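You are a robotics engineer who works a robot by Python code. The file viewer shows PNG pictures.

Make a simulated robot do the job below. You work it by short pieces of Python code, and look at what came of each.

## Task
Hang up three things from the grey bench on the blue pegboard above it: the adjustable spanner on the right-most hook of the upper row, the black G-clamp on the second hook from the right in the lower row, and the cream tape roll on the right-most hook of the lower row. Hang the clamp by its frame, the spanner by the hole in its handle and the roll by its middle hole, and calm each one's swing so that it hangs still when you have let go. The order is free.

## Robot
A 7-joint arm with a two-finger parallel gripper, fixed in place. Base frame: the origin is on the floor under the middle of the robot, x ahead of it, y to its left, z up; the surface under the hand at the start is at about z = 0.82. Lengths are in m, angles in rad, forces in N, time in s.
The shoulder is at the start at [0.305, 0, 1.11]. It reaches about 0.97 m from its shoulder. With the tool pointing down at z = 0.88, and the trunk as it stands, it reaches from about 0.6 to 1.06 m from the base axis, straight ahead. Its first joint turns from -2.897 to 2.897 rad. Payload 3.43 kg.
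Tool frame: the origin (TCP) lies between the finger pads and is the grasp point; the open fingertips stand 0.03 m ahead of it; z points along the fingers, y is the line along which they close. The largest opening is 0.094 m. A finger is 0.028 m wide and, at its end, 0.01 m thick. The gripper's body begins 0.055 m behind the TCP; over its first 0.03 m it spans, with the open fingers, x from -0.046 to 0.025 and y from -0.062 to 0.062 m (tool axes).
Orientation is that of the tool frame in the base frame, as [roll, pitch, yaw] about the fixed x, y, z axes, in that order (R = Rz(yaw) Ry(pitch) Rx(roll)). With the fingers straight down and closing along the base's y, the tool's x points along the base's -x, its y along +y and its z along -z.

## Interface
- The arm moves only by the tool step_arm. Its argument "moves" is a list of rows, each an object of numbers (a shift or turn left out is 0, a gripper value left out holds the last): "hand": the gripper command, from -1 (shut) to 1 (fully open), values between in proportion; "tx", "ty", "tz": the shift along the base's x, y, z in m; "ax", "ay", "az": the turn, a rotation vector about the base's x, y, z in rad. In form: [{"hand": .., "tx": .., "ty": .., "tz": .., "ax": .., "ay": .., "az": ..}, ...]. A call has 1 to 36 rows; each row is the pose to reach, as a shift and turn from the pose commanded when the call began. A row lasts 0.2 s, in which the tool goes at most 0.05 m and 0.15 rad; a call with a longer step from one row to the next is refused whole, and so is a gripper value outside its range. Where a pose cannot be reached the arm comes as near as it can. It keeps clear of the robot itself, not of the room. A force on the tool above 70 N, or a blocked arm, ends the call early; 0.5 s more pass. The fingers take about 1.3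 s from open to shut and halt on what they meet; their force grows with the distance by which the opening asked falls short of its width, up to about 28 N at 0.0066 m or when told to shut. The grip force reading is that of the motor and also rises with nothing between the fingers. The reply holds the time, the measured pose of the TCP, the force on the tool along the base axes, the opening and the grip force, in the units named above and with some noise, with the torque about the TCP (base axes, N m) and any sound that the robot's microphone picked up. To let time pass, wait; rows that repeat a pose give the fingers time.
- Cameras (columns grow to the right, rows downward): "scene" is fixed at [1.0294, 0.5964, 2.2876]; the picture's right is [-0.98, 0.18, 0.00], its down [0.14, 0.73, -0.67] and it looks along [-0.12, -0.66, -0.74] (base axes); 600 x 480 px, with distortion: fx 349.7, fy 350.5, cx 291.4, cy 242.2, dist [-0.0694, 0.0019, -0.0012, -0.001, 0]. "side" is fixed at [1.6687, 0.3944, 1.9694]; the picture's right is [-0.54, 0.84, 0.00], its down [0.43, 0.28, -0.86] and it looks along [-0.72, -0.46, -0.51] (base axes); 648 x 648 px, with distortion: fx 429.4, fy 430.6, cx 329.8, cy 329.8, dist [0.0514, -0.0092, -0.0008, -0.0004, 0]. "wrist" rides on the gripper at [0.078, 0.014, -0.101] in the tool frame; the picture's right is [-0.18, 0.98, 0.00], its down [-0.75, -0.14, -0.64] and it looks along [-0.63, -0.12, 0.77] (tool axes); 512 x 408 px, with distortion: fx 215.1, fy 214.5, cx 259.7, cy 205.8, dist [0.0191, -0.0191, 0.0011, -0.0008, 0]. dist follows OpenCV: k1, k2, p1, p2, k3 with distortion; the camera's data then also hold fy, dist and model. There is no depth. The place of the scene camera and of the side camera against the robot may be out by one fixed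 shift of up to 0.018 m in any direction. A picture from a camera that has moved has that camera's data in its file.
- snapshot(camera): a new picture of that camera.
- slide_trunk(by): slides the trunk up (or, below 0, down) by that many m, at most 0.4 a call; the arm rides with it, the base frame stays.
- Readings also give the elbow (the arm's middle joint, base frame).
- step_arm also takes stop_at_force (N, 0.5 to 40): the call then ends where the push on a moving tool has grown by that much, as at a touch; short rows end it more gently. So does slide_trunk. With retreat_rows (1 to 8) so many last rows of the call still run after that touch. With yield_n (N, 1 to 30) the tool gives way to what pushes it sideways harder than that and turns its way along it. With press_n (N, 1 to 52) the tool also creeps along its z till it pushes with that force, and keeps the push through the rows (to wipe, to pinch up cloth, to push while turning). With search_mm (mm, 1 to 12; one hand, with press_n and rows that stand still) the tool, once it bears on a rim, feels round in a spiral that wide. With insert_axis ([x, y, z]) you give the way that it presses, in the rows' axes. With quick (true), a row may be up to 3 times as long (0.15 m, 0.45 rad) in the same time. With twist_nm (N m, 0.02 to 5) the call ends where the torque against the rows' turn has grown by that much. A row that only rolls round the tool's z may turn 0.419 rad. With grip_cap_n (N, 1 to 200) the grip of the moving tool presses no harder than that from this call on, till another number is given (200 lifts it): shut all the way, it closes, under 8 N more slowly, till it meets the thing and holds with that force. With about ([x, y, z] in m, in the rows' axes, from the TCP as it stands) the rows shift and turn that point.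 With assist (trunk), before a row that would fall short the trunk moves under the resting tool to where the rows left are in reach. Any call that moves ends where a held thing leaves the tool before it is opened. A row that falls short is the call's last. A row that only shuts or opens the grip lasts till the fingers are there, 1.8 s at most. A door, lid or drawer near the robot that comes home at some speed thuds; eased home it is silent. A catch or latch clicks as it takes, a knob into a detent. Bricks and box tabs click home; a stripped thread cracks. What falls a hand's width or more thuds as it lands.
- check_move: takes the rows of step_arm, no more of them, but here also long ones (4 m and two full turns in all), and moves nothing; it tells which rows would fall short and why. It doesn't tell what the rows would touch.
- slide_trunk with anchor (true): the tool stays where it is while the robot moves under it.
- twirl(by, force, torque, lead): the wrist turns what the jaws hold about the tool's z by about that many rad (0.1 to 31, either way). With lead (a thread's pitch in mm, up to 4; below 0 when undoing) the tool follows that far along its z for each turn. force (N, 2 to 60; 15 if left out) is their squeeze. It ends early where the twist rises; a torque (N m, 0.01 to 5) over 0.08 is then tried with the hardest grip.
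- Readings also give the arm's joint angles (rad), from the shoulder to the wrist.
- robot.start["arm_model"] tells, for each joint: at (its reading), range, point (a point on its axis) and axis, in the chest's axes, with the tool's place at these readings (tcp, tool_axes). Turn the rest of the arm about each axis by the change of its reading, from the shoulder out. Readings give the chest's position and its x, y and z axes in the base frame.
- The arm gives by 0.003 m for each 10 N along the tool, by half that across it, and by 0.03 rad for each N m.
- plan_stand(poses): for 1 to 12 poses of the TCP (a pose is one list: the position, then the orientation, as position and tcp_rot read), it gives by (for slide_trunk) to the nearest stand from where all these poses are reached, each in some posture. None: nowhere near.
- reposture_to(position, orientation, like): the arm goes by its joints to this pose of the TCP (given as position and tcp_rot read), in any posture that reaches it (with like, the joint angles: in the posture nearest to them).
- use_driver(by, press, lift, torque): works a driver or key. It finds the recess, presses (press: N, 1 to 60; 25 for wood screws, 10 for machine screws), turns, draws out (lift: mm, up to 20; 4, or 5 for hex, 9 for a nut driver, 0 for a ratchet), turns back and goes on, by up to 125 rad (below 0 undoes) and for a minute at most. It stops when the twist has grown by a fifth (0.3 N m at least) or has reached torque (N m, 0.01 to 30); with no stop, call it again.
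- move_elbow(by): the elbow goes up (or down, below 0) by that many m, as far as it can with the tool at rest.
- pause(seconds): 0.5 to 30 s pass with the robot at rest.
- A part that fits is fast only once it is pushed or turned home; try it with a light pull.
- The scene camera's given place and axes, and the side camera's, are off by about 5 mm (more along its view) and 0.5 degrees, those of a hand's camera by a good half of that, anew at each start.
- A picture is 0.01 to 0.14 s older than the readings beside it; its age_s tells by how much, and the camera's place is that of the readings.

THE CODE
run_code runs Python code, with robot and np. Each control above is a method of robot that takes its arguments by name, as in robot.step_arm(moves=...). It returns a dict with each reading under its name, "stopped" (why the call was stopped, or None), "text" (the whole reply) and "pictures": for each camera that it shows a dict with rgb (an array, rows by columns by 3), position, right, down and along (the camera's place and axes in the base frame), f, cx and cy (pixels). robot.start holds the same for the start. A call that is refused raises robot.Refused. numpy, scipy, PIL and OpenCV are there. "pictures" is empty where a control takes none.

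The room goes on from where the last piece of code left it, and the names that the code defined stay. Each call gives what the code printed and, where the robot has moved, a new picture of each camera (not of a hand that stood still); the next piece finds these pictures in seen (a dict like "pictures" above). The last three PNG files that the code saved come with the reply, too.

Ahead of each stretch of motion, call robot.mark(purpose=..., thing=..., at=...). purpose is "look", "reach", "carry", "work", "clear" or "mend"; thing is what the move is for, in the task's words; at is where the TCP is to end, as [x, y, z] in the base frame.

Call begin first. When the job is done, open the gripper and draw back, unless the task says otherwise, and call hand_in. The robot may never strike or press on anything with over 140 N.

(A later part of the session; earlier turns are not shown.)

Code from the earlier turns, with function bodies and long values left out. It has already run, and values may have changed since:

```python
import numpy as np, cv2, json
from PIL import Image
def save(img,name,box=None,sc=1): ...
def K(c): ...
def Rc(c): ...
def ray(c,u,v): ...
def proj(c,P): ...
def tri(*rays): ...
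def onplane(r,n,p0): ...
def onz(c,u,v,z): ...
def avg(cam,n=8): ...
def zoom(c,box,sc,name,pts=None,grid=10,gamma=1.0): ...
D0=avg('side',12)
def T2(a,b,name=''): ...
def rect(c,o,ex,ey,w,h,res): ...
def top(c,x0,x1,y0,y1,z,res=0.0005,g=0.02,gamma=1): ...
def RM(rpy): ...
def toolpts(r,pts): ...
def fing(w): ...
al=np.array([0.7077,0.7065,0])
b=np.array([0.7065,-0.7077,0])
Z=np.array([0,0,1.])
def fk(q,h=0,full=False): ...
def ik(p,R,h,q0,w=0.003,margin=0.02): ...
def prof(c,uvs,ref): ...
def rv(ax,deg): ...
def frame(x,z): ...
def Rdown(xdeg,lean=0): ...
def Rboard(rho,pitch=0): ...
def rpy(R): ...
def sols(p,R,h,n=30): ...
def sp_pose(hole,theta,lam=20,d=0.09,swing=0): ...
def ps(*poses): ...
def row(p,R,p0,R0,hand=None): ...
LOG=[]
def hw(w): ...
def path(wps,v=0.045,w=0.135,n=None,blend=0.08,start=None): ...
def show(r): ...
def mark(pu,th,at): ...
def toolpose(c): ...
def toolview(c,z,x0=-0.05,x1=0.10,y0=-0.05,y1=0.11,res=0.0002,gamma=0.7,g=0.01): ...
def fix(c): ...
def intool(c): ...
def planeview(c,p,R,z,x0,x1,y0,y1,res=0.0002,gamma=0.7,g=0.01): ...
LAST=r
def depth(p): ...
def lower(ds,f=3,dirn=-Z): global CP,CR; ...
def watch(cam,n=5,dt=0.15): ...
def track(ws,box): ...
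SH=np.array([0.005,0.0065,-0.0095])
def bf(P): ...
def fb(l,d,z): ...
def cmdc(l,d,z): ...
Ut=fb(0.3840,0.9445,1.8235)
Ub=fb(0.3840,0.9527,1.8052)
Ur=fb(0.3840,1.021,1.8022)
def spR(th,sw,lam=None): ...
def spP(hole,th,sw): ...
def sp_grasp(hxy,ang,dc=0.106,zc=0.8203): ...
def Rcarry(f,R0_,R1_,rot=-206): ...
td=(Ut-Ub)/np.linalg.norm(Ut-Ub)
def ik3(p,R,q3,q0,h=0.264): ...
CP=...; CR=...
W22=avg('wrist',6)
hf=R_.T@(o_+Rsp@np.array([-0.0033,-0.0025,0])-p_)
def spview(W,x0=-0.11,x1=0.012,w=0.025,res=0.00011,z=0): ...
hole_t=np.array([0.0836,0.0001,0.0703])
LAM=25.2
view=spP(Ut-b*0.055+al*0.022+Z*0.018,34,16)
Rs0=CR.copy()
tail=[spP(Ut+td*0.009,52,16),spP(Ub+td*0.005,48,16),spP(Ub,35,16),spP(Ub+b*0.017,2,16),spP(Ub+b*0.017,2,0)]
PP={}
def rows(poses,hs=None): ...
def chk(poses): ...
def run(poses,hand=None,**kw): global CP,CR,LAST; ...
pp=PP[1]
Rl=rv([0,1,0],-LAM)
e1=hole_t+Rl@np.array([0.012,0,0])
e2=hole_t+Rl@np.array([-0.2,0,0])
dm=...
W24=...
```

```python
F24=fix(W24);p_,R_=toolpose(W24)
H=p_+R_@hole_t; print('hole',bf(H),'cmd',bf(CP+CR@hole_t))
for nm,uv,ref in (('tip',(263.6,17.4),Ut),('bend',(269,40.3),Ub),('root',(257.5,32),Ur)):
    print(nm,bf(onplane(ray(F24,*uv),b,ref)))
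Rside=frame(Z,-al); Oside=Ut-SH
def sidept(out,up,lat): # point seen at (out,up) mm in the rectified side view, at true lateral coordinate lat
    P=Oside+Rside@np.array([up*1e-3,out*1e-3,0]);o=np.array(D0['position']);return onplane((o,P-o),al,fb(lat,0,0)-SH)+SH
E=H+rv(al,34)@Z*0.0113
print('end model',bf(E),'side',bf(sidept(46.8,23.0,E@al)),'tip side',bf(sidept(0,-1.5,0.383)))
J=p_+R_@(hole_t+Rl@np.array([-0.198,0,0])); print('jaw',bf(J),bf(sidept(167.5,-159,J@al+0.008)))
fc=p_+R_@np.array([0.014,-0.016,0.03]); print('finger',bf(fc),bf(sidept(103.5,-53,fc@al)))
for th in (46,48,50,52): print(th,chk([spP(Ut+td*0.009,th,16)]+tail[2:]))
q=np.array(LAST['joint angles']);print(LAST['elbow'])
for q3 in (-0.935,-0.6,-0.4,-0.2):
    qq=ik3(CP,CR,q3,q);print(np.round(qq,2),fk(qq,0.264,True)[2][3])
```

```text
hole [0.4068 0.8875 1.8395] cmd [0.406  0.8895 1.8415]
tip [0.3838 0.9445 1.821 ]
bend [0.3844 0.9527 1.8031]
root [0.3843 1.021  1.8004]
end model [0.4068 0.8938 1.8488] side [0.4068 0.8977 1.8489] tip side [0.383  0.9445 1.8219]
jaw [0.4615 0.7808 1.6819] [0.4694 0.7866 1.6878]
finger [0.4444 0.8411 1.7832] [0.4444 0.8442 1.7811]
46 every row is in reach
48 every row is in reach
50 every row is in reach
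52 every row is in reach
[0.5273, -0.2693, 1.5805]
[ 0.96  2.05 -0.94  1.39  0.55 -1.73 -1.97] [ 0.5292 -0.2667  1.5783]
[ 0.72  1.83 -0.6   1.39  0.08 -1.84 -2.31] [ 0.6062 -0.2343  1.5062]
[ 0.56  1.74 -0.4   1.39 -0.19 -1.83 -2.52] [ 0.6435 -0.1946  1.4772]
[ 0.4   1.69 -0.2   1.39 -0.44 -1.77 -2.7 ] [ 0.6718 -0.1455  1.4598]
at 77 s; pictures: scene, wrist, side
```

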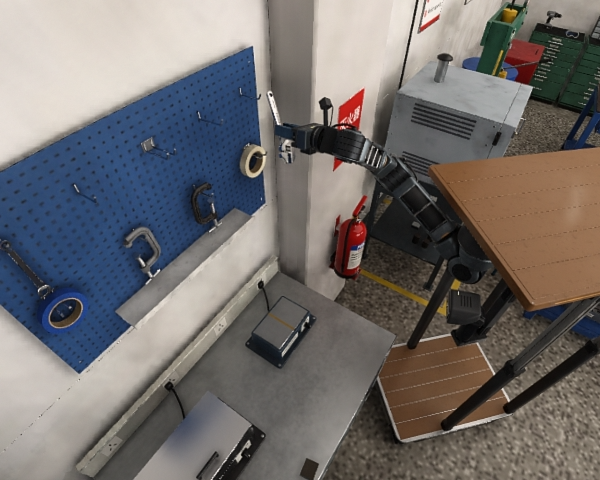

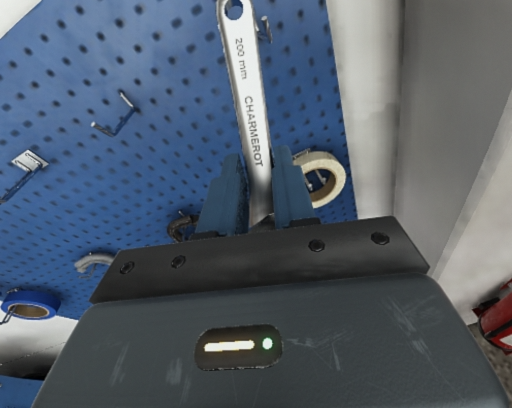

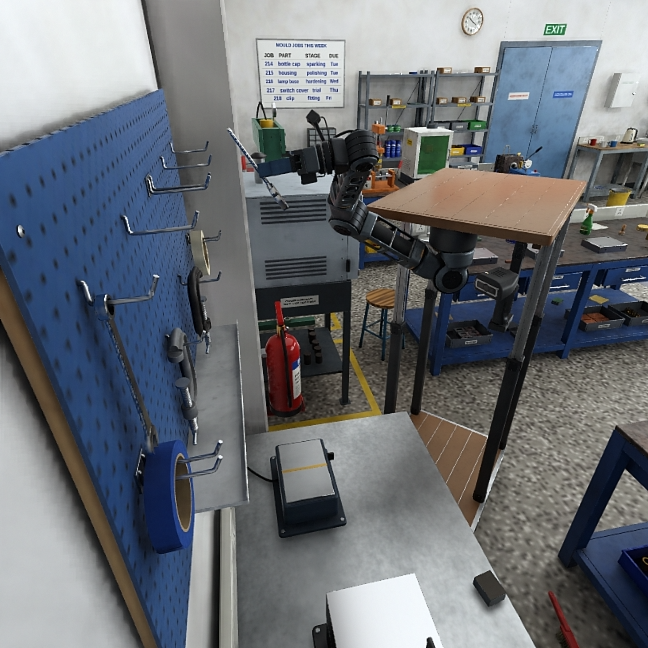

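```python
Tc=fb(0.383,0.9426,1.8234)
def nn(th): return rv(al,th)@(-b)
def uu(th): return rv(al,th)@Z
def sp_path(keys,n,ease=True):
    Y=np.array([np.r_[k[0],k[1],k[2]] for k in keys])
    L=[max(np.linalg.norm(Y[i+1,:3]-Y[i,:3]),np.abs(Y[i+1,3:]-Y[i,3:]).max()*0.0003) for i in range(len(Y)-1)];T=np.r_[0,np.cumsum(L)]
    u=np.arange(1,n+1)/n
    if ease:u=u*u*(3-2*u)
    Yi=np.c_[tuple(np.interp(u*T[-1],T,Y[:,k]) for k in range(5))]
    return [spP(y[:3],y[3],y[4]) for y in Yi]
H0=CP+CR@hole_t; H1=Tc+nn(52)*0.009-uu(52)*0.0035
pp=sp_path([(H0,34,16),(H1+nn(52)*0.008-uu(52)*0.004,51,16),(H1,52,16)],12)
t=chk(pp);print(t)
def look(tag=''):
    global Wn,Dn
    Wn=avg('wrist',6);Dn=avg('side',8)
    p_,R_=toolpose(Wn);print('hole cam',bf(p_+R_@hole_t),'cmd',bf(CP+CR@hole_t),'read',bf(toolpts(LAST,hole_t)))
    a=planeview(intool(Wn),hf,rv([0,1,0],-24),0,-0.025,0.01,-0.0175,0.0175,res=0.00005,gamma=0.8,g=0.005)
    c=planeview(Dn,Oside,Rside,0,-0.04,0.03,-0.04,0.04,res=0.0001,gamma=0.8,g=0.005)
    h=min(len(a),len(c));Image.fromarray(np.hstack([a[:h],c[:h]])).save('a.png');return Wn,Dn
if t.startswith('every'):
    r=run(pp); W25,D25=look()
```

```text
every row is in reach
t 80.5 pos [0.8825, -0.3007, 1.7855] err mm [-0.6  0.5 -2.4] rot err deg [-0.15 -0.06  0.03] F [0.8, 0.3, -3.2] T [0.03, 0.03, -0.03] w 0.0223 27.8 q [0.707, 2.023, -0.614, 0.995, 0.325, -1.894, -2.379] trunk [-0.489, 0.001] STOP None
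["joints allow a turn about the tool's z of: [5.934, -0.524]"]
hole cam [0.3829 0.9318 1.8259] cmd [0.383  0.9343 1.8283] read [0.383  0.9334 1.8262]
at 80 s; pictures: scene, wrist, side, a.png
```

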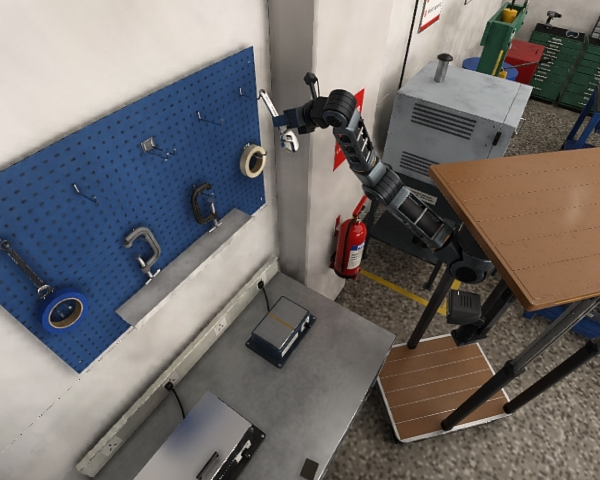

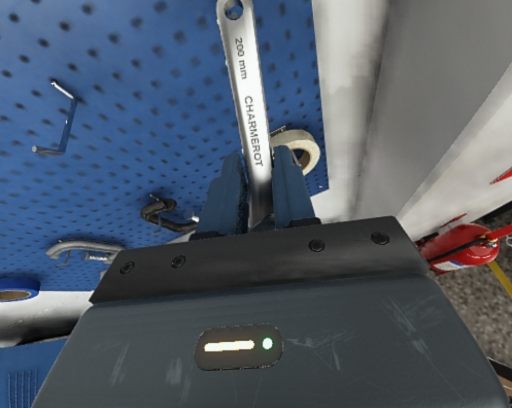

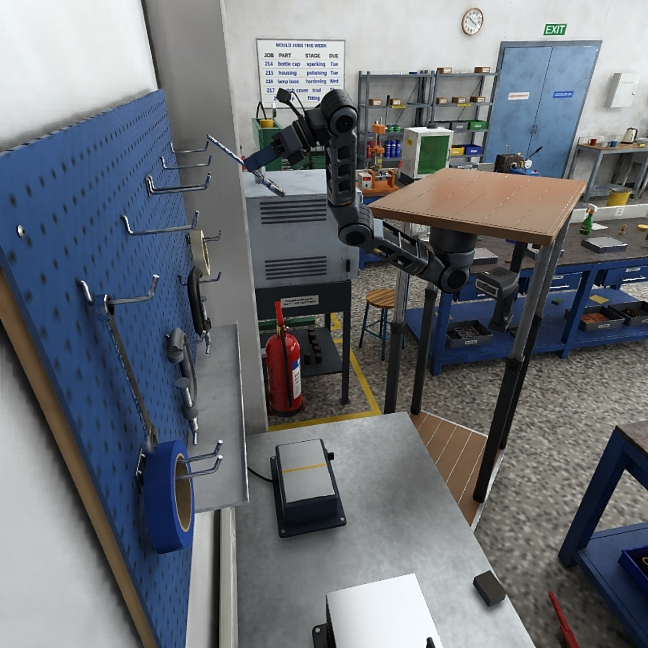

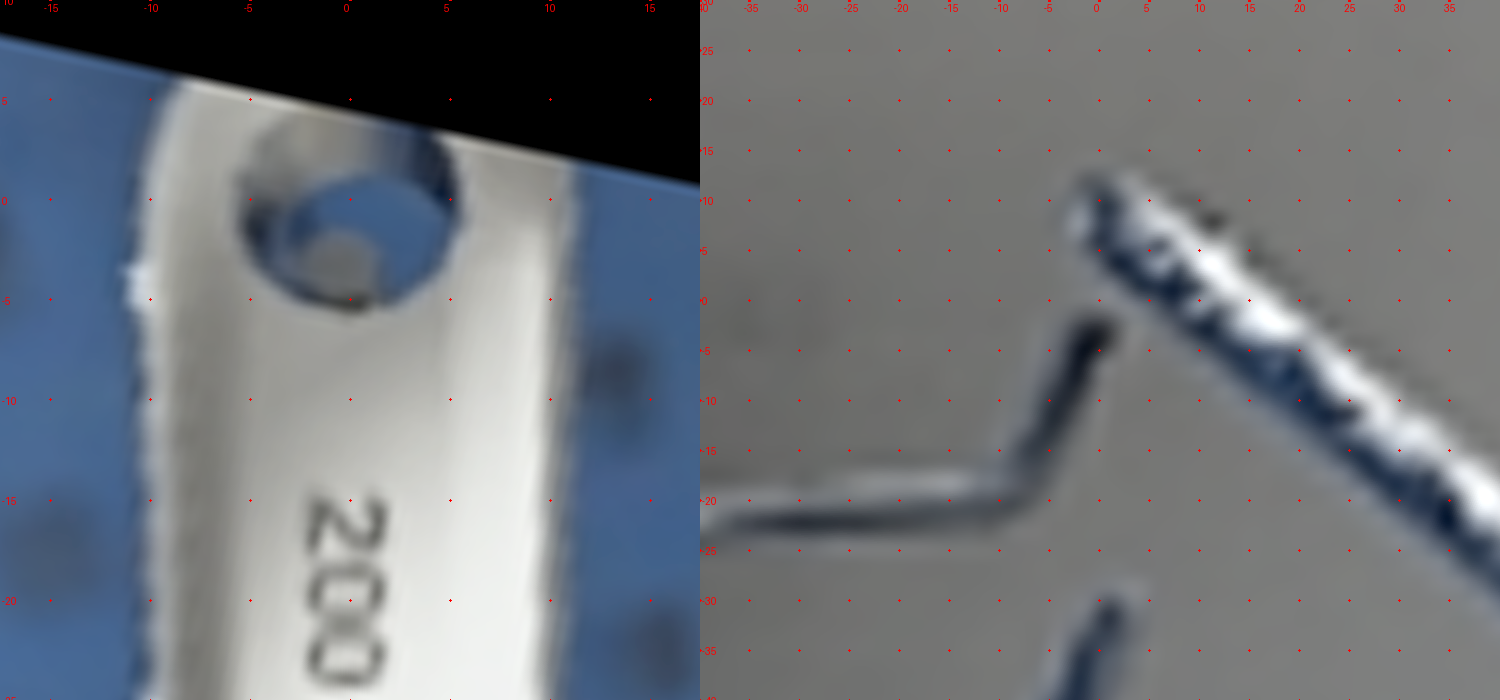

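```python
Tc=H1-nn(52)*0.00865+uu(52)*0.0033+al*0.0007; print(bf(Tc))
Bc=Tc+b*0.0083-Z*0.0183; sd=rv(al,2.2)@b; td=(Tc-Bc)/np.linalg.norm(Tc-Bc)
keys=[(H1,52,16),(Tc+nn(52)*0.0055,52,16),(Tc+td*0.002,52,16),(Tc-td*0.010,52,16)]
pp=sp_path(keys,11);t=chk(pp);print(t)
if t.startswith('every'):
    r=run(pp,stop_at_force=2.5); W26,D26=look()
```

```text
[0.3837 0.9422 1.8236]
every row is in reach
t 83.2 pos [0.8936, -0.3076, 1.772] err mm [ 1.5  1.6 -2.1] rot err deg [-0.15 -0.06  0.03] F [0.6, 0.1, -1.8] T [-0.01, 0.04, -0.01] w 0.0223 27.9 q [0.71, 1.993, -0.62, 1.007, 0.318, -1.874, -2.37] trunk [-0.489, 0.001] STOP None
["joints allow a turn about the tool's z of: [5.934, -0.698]"]
hole cam [0.3842 0.944  1.8122] cmd [0.3837 0.9463 1.8144] read [0.386  0.9461 1.8127]
at 83 s; pictures: scene, wrist, side, a.png
```

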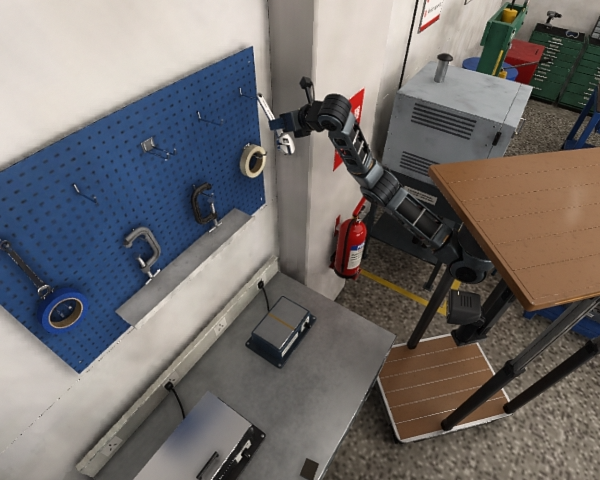

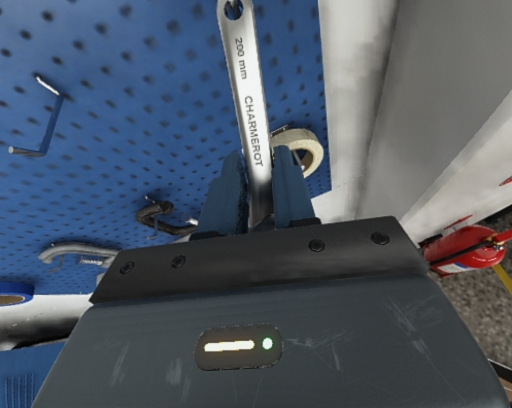

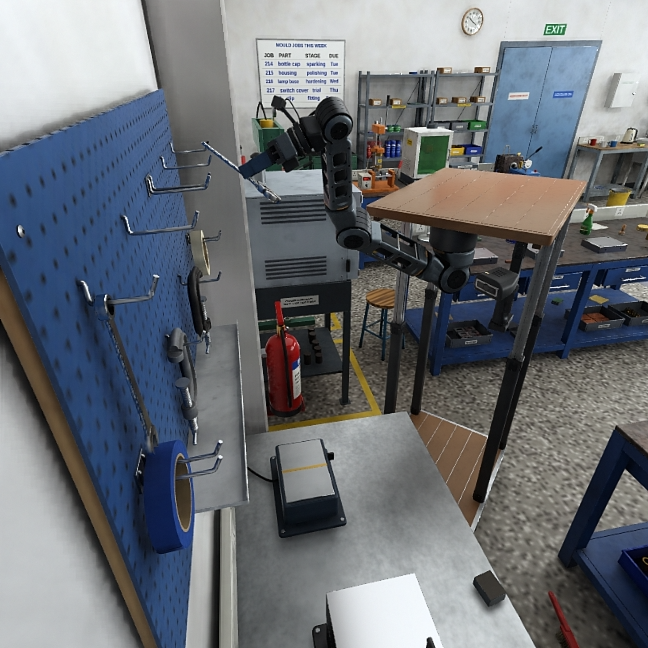

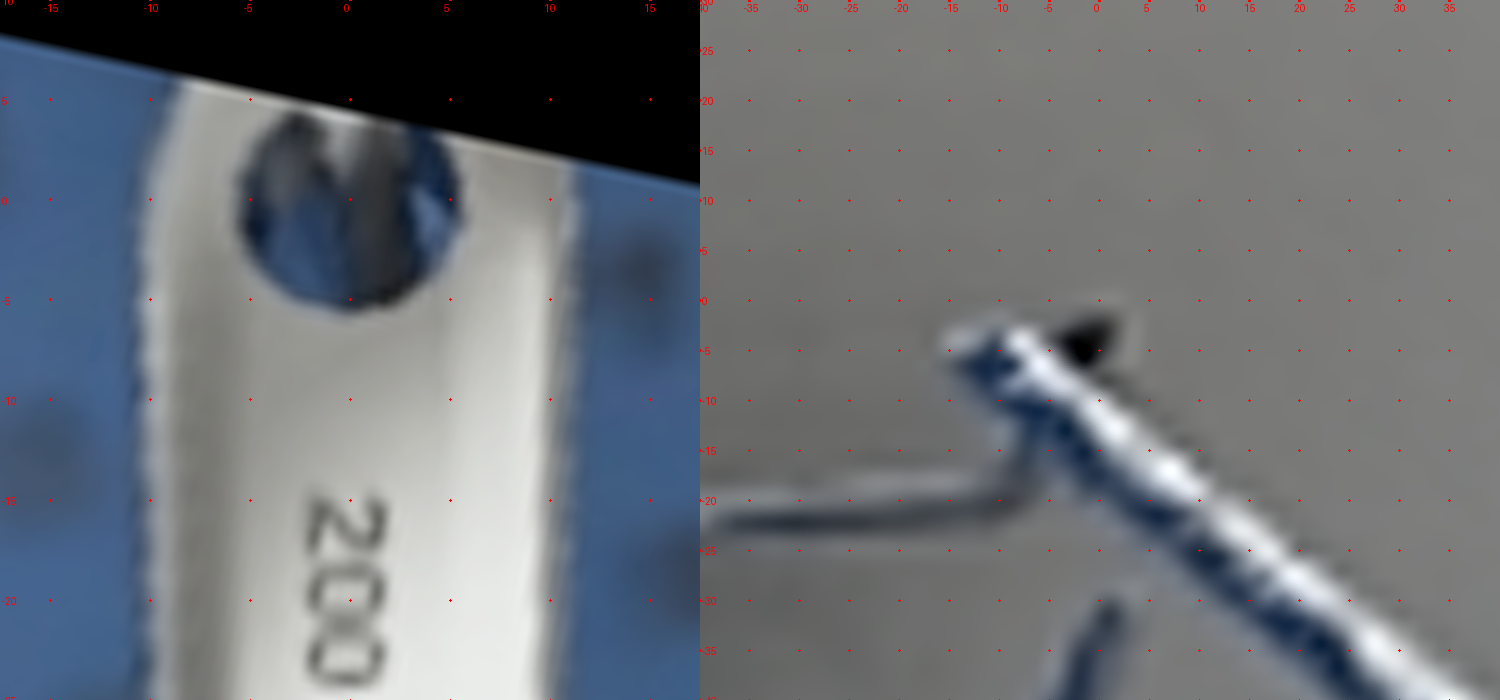

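```python
Tc=Tc-al*0.0005;Bc=Bc-al*0.0005
def centre(sn,th,t=0.0073):
    n_,u_=nn(th),uu(th);S=np.linspace(0,0.03,301)[:,None]
    Wp=np.r_[S*td,S*sd];a=Wp@n_-sn;c=Wp@u_;ex=np.maximum(np.abs(a)-t/2,0);m=ex<0.00225
    hw_=np.sqrt(0.00225**2-ex[m]**2);lo=(c[m]-hw_).min();hi=(c[m]+hw_).max()
    return Bc+n_*sn+u_*(lo+hi)/2,(0.011-(hi-lo))/2
sched=[(8,52),(6,51),(4.3,49),(3,46),(2,42.5),(1,38.5),(0,34),(-1,29.5),(-2,25.5),(-3,22),(-4.5,18.5),(-6.5,15),(-9.5,11.5),(-13,8.5),(-16,6.5),(-17.5,5.5)]
cs=[centre(a*1e-3,th) for a,th in sched];print([round(c[1]*1e3,1) for c in cs])
pp=[spP(c[0],th,16) for c,(a,th) in zip(cs,sched)]
t=chk(pp);print(t)
if t.startswith('every'):
    r=run(pp,stop_at_force=3); W27,D27=look()
    Image.fromarray(planeview(D27,Oside,Rside,0,-0.3,0.03,-0.1,0.12,res=0.0003,gamma=0.8)).save('b.png')
```

```text
[np.float64(2.3), np.float64(2.2), np.float64(2.1), np.float64(2.0), np.float64(1.9), np.float64(1.9), np.float64(1.9), np.float64(1.9), np.float64(1.9), np.float64(2.0), np.float64(2.1), np.float64(2.4), np.float64(2.6), np.float64(2.8), np.float64(3.0), np.float64(3.0)]
every row is in reach
t 88.4 pos [0.9486, -0.3683, 1.7029] err mm [-0.6 -1.2 -3.4] rot err deg [ 0.24 -0.04 -0.11] F [0.9, 0.7, -2.2] T [0.02, 0.07, 0.02] w 0.022 28.6 q [0.922, 1.583, -0.834, 1.438, -0.237, -1.227, -1.951] trunk [-0.489, 0.001] STOP None
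["joints allow a turn about the tool's z of: [6.283, -1.571]"]
hole cam [0.3837 0.9671 1.8007] cmd [0.3832 0.968  1.8046] read [0.3815 0.9686 1.801 ]
at 88 s; pictures: scene, wrist, side, a.png, b.png
```

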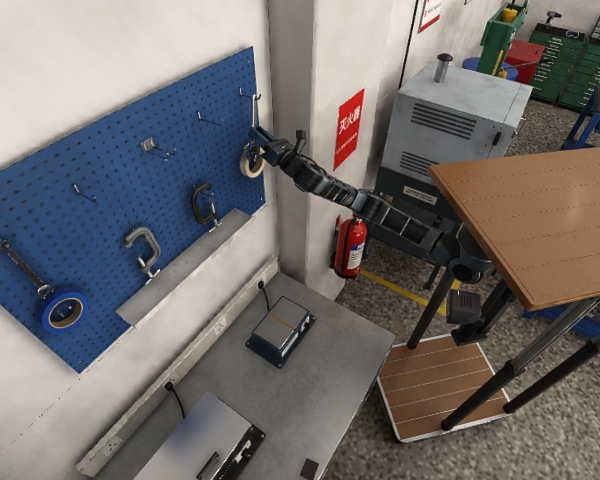

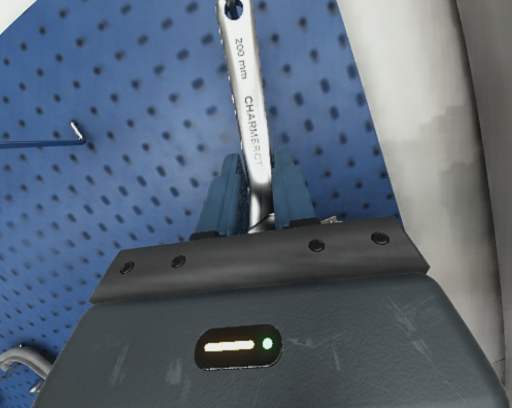

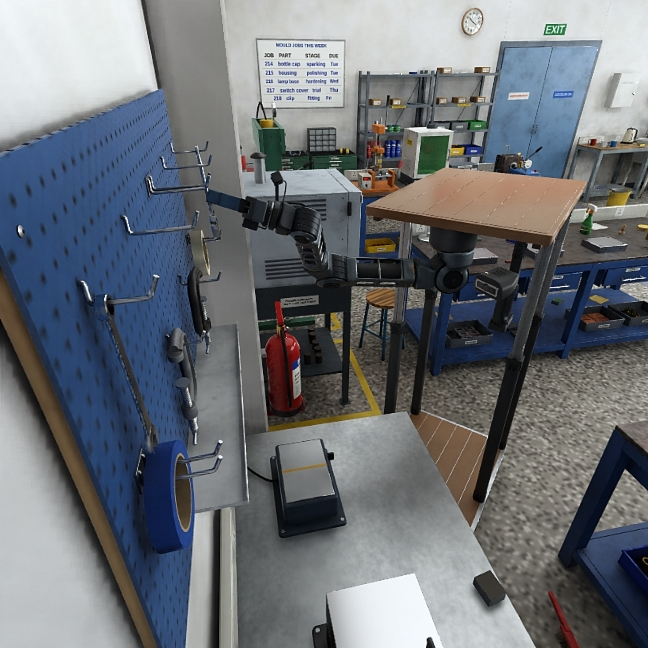

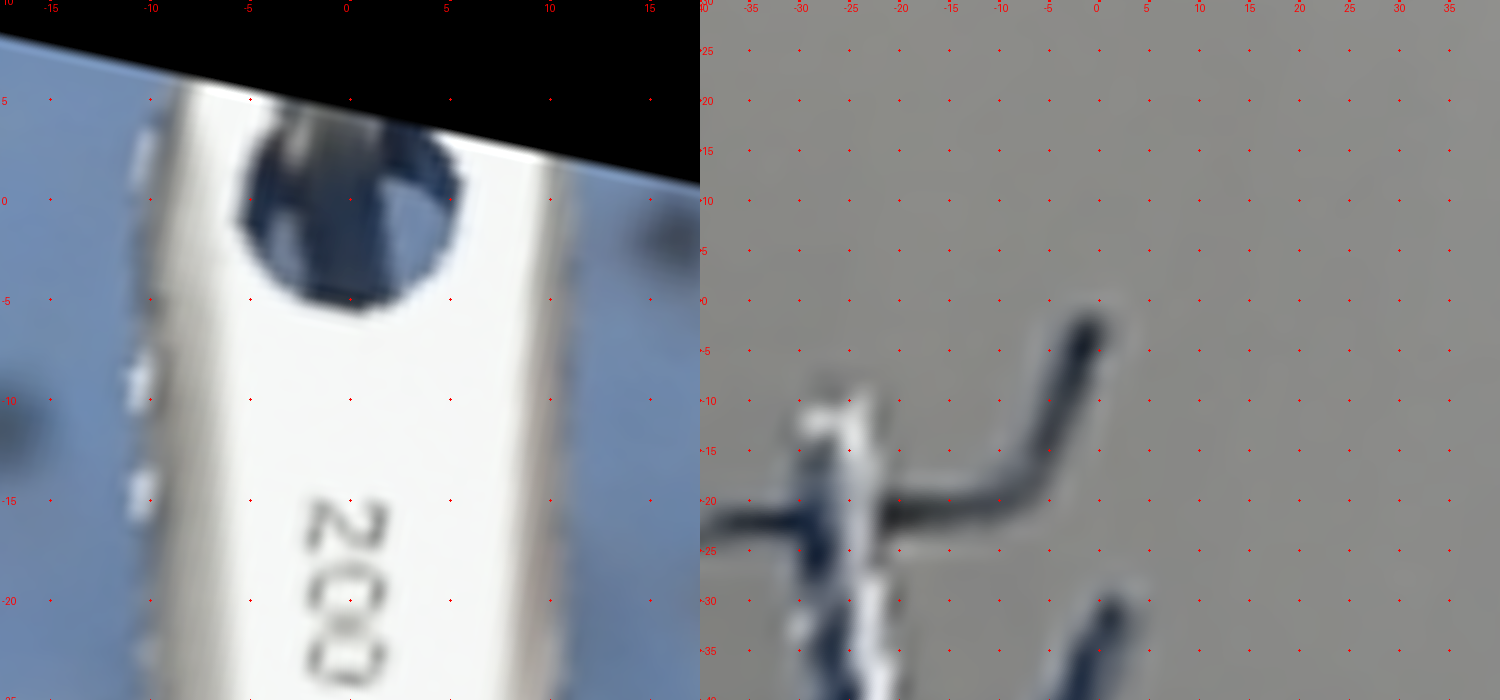

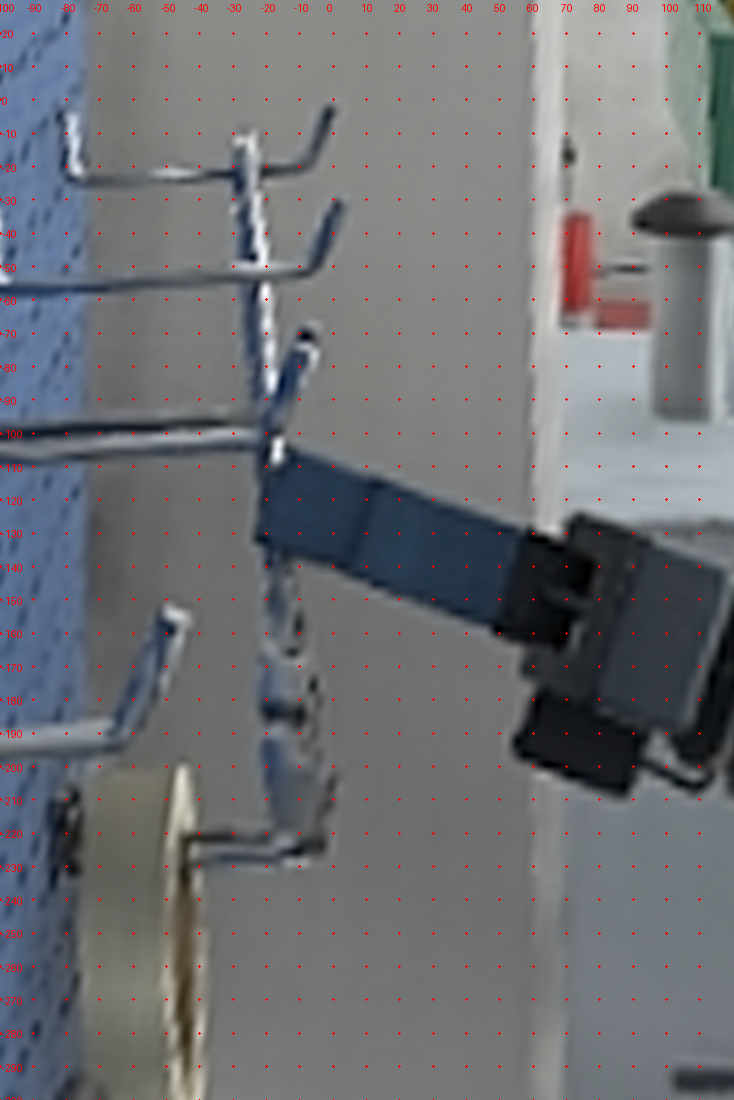

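```python
H2=CP+CR@hole_t
H3=Bc+sd*0.021+Z*0.0024
keys=[(H2+(H3-H2)*0.5,3.5,15.7),(H3,1.8,15),(H3,1.0,13.5),(H3,1,11),(H3,1,8.5),(H3,1,6.5),(H3,1,5),(H3,1,3.7),(H3,1,2.4),(H3,1,1.1),(H3,1,0),(H3,1,-0.7),(H3,1,-1.0)]
pp=[spP(*k) for k in keys];t=chk(pp);print(t)
if t.startswith('every'):
    r=run(pp,stop_at_force=2.2); W28,D28=look();S28=avg('scene',8)
    Image.fromarray(planeview(D28,Oside,Rside,0,-0.3,0.03,-0.1,0.12,res=0.0003,gamma=0.8)).save('b.png')
    zoom(S28,(225,80,295,185),11,'c.png')
```

```text
every row is in reach
t 91.5 pos [0.9362, -0.3978, 1.7009] err mm [ 1.  -0.9 -0.9] rot err deg [ 0.06  0.01 -0.19] F [0.3, -0.6, -2.4] T [0.06, 0.06, 0.0] w 0.0222 28.0 q [1.086, 1.592, -0.929, 1.494, -0.175, -1.023, -2.107] trunk [-0.489, 0.001] STOP None
["joints allow a turn about the tool's z of: [6.283, -1.396]"]
hole cam [0.3821 0.9713 1.8037] cmd [0.3832 0.9715 1.8068] read [0.3831 0.9729 1.8059]
at 91 s; pictures: scene, wrist, side, a.png, b.png, c.png
```

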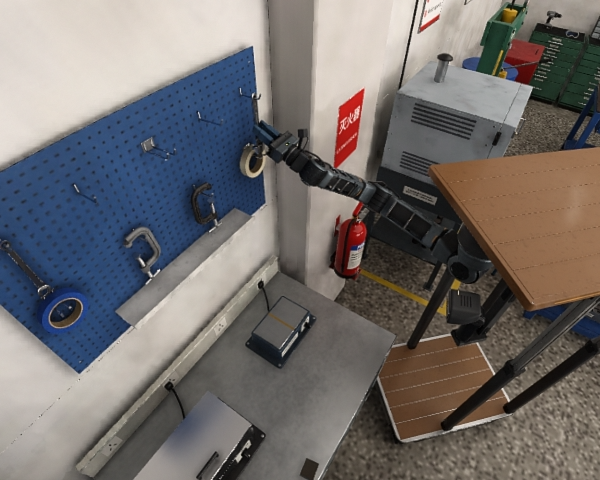

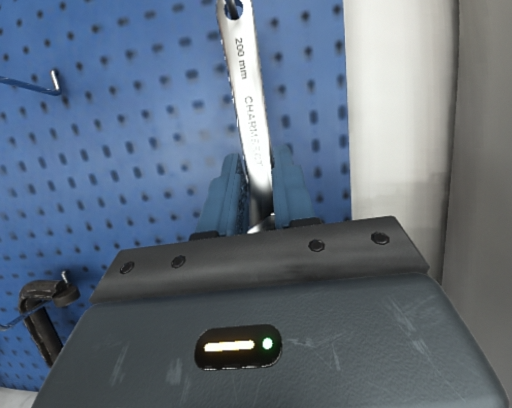

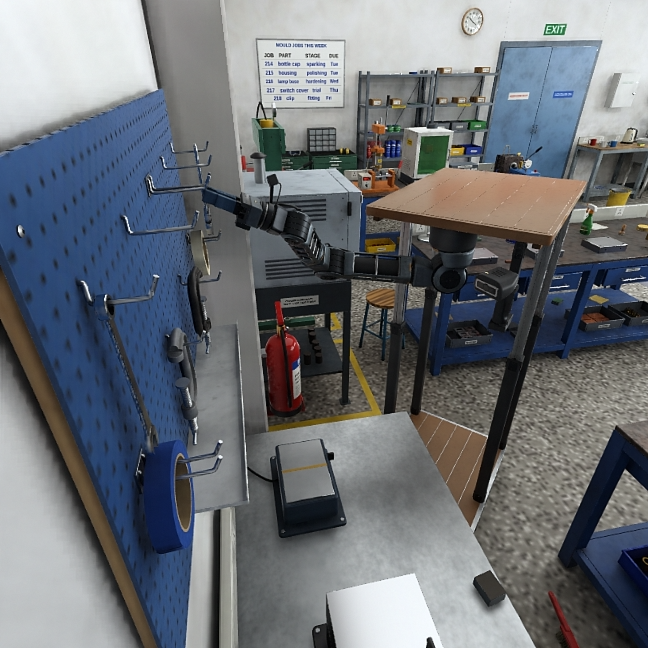

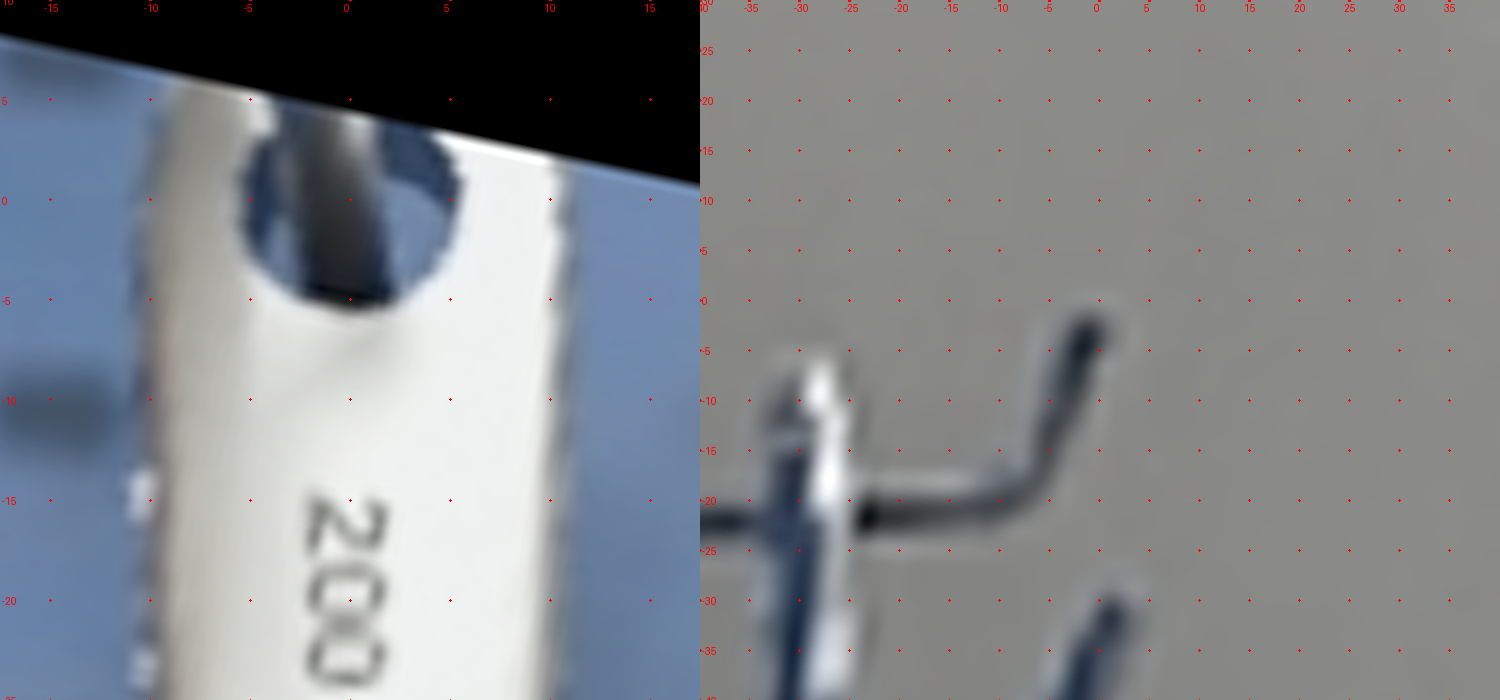

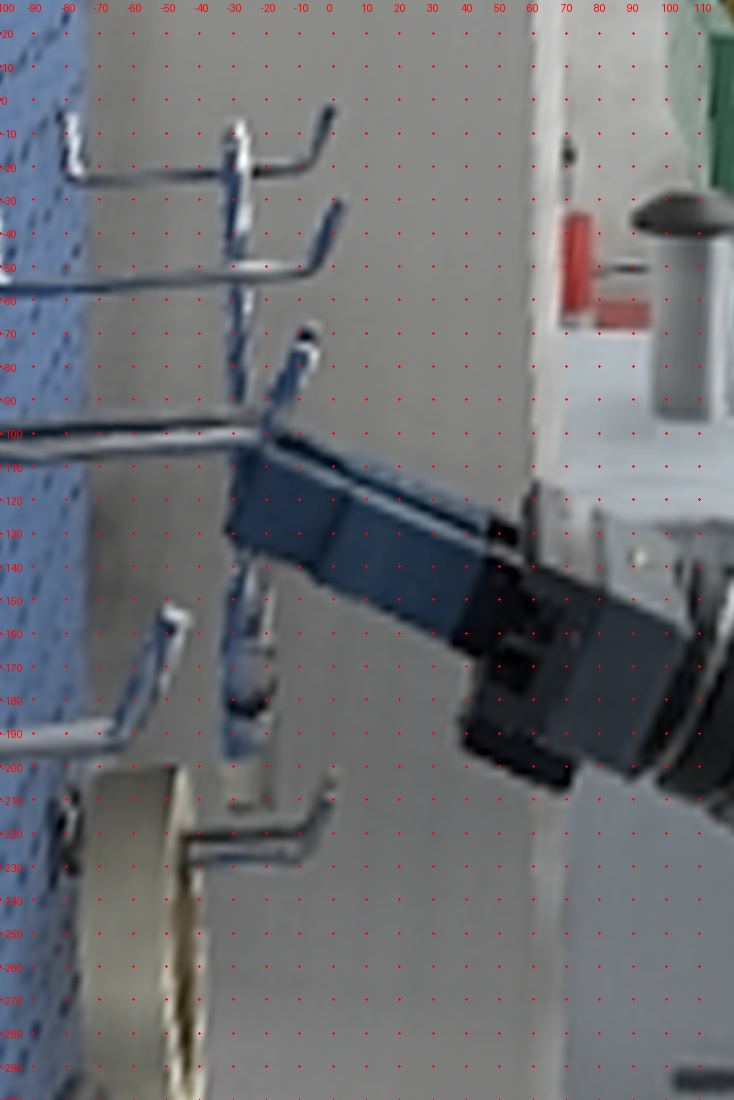

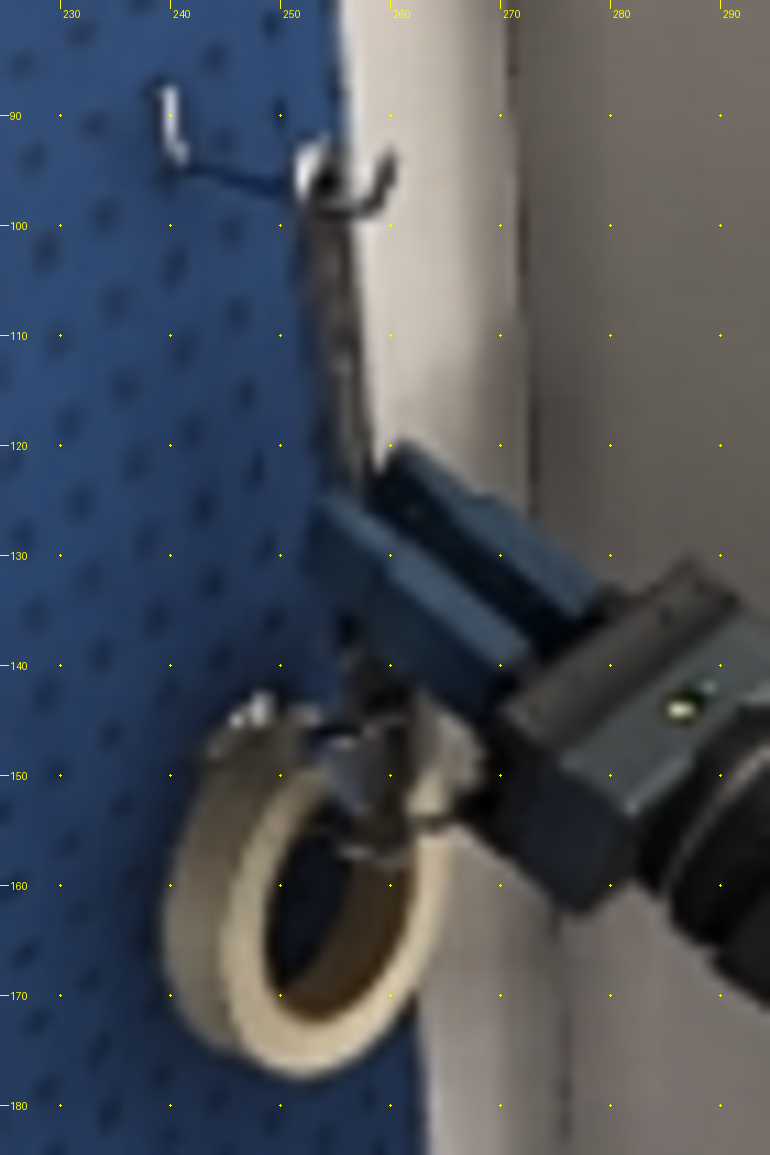

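```python
p0_=CP+al*0.0005;R0_=CR.copy();offr=(np.array(LAST['position'])+toolpose(W28)[0])/2-CP
ds=[1.5,2.8,3.6,4.1,4.6,5.1,5.6,6.1,6.6,7.1,7.6]
r=run([(p0_-Z*d*1e-3,R0_) for d in ds],stop_at_force=2.5)
if r['stopped']:
    CP=np.r_[p0_[:2],r['position'][2]-offr[2]];CR=R0_
    W29=avg('wrist',4)
    mark('clear','adjustable spanner',CP-b*0.16-Z*0.03)
    r=run([(CP-Z*0.0002,CR)]*7,hand=[hw(0.0215)]+[hw(0.0248)]*6)
    ws=watch('wrist',4,0.1);print(track([W29]+ws,(240,90,268,150)))
W30,D30=look()
Image.fromarray(planeview(D30,Oside,Rside,0,-0.3,0.03,-0.1,0.12,res=0.0003,gamma=0.8)).save('b.png')
```

```text
RESYNC
t 94.1 pos [0.9352, -0.3963, 1.6945] err mm [0. 0. 0.] rot err deg [0. 0. 0.] F [-0.2, -0.6, -2.5] T [0.04, 0.07, -0.01] w 0.0222 28.1 q [1.087, 1.583, -0.93, 1.503, -0.183, -1.028, -2.103] trunk [-0.489, 0.001] STOP stopped in row 10: the force on the tool changed by as much as was asked; the commanded pose now lies on the row's line, as far along as the tool got
["joints allow a turn about the tool's z of: [6.283, -1.396]", "stopped in row 10: the force on the tool changed by as much as was asked; the commanded pose now lies on the row's line, as far along as the tool got"]
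t 95.6 pos [0.9357, -0.397, 1.6924] err mm [ 0.1 -0.4 -3.9] rot err deg [ 0.03 -0.12 -0.11] F [-0.3, 0.1, 0.5] T [0.01, 0.01, -0.02] w 0.025 0.2 q [1.087, 1.58, -0.932, 1.501, -0.19, -1.023, -2.098] trunk [-0.489, 0.001] STOP None
['mean force: [-0.06, -0.06, -0.02]', "joints allow a turn about the tool's z of: [6.283, -1.396]"]
[[-0.01, -0.03], [-0.84, -1.04], [-0.86, -1.04], [-0.85, -1.04], [-0.86, -1.04]]
hole cam [0.383  0.9695 1.7988] cmd [0.3837 0.9715 1.8013] read [0.3832 0.9718 1.7975]
at 96 s; pictures: scene, wrist, side, a.png, b.png
```

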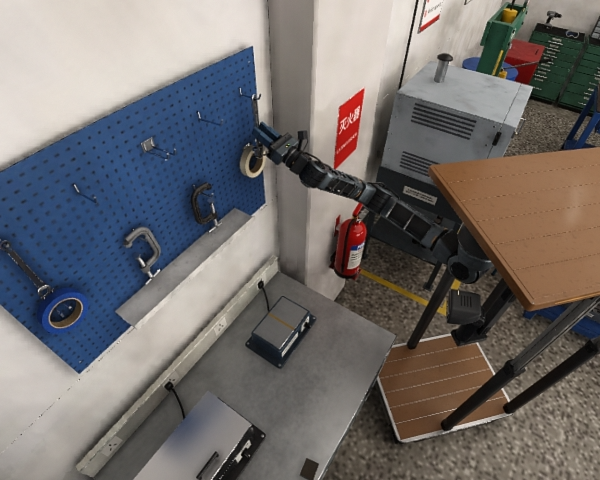

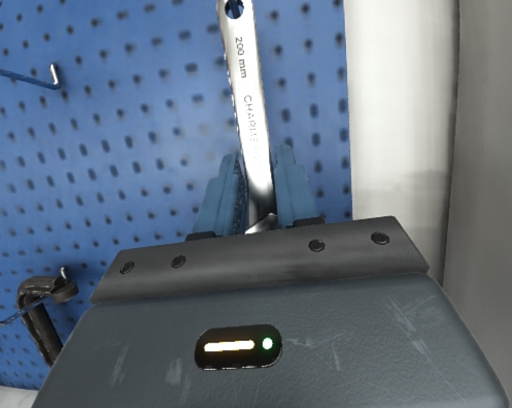

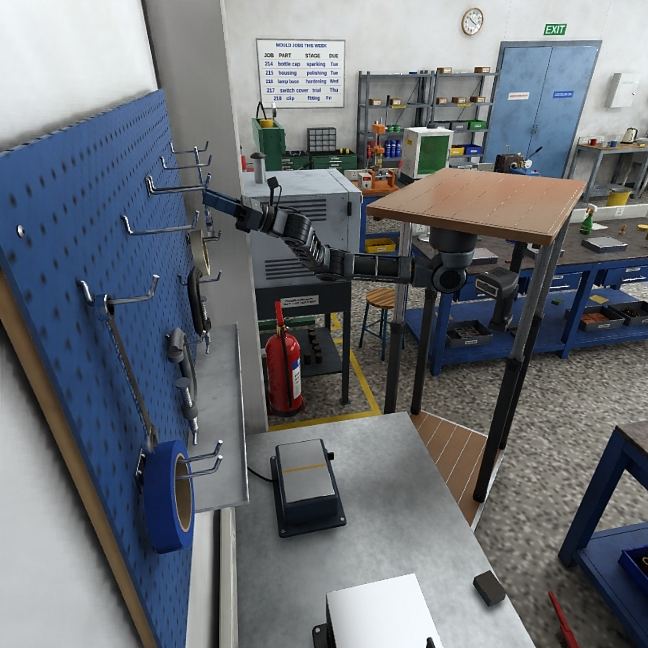

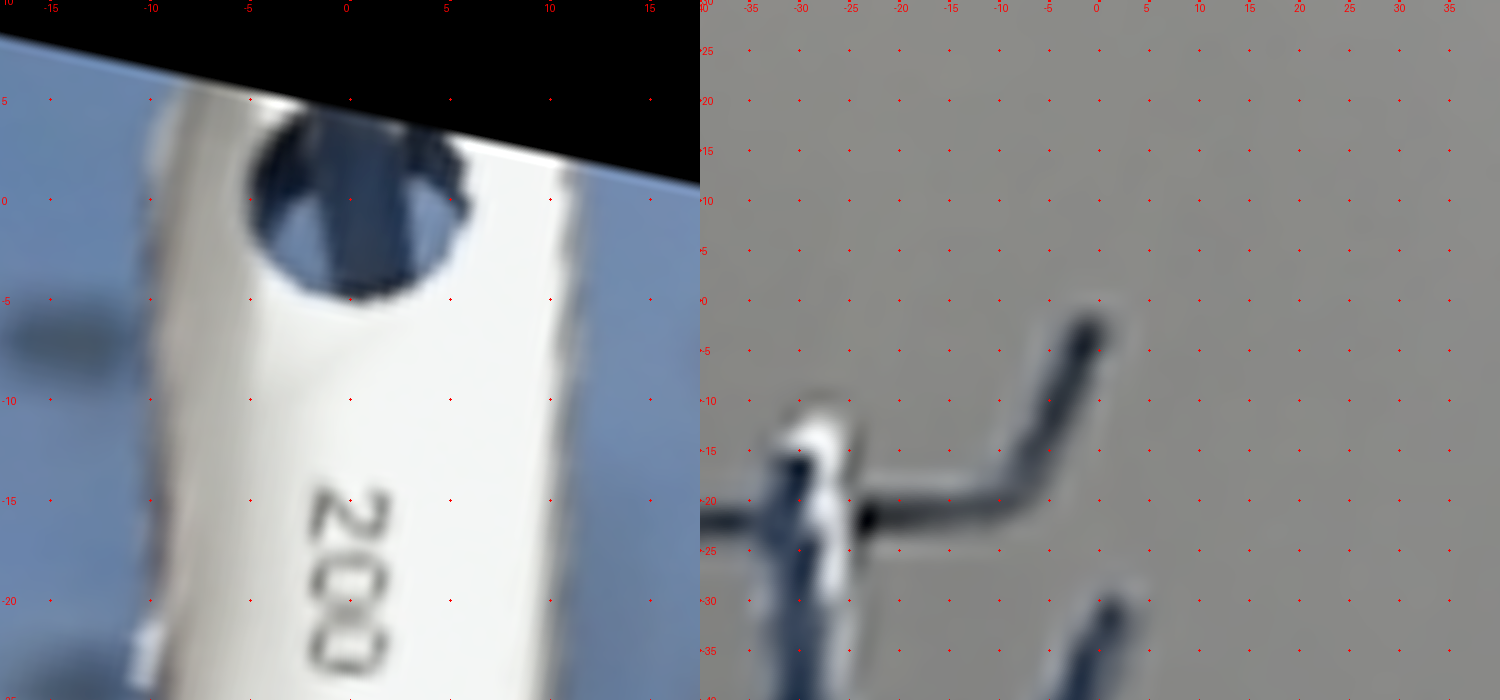

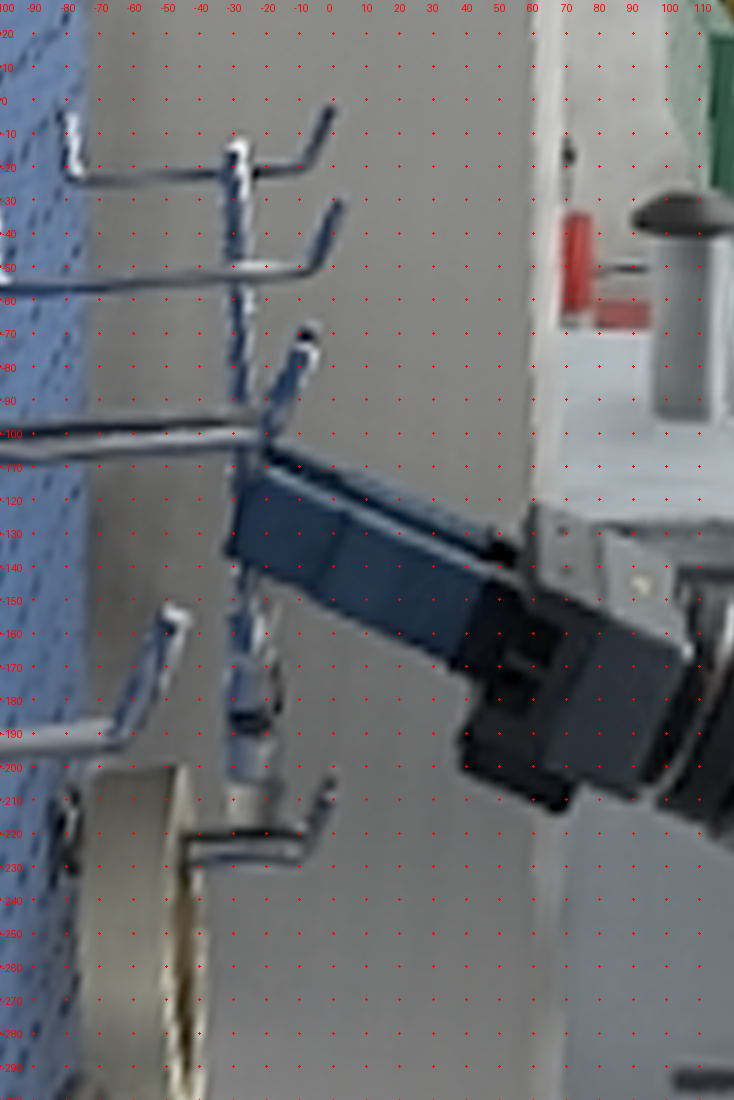

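```python
hs=[hw(w) for w in (0.0282,0.0282,0.0282,0.0314,0.0314,0.0314,0.052)]
r=run([(CP,CR)]*len(hs),hand=hs)
ws=watch('wrist',4,0.12);print(track([W30]+ws,(240,90,268,150)))
fin=(CP-b*0.15+Z*0.0,rv(al,14)@CR)
pp=path([(CP-b*0.05,CR),fin],v=0.035); print(len(pp),chk(pp))
```

```text
t 97.6 pos [0.9353, -0.3968, 1.6928] err mm [-0.3 -0.2 -3.5] rot err deg [ 0.05  0.03 -0.02] F [1.2, -0.6, 0.6] T [-0.03, -0.05, -0.01] w 0.0521 0.1 q [1.087, 1.581, -0.932, 1.503, -0.183, -1.025, -2.103] trunk [-0.489, 0.001] STOP None
['mean force: [0.02, 0.13, 0.1]', "joints allow a turn about the tool's z of: [6.283, -1.396]"]
[[0.01, -0.0], [-0.17, 0.2], [-0.17, 0.21], [-0.16, 0.21], [-0.17, 0.2]]
7 every row is in reach
at 98 s; pictures: scene, wrist, side
```

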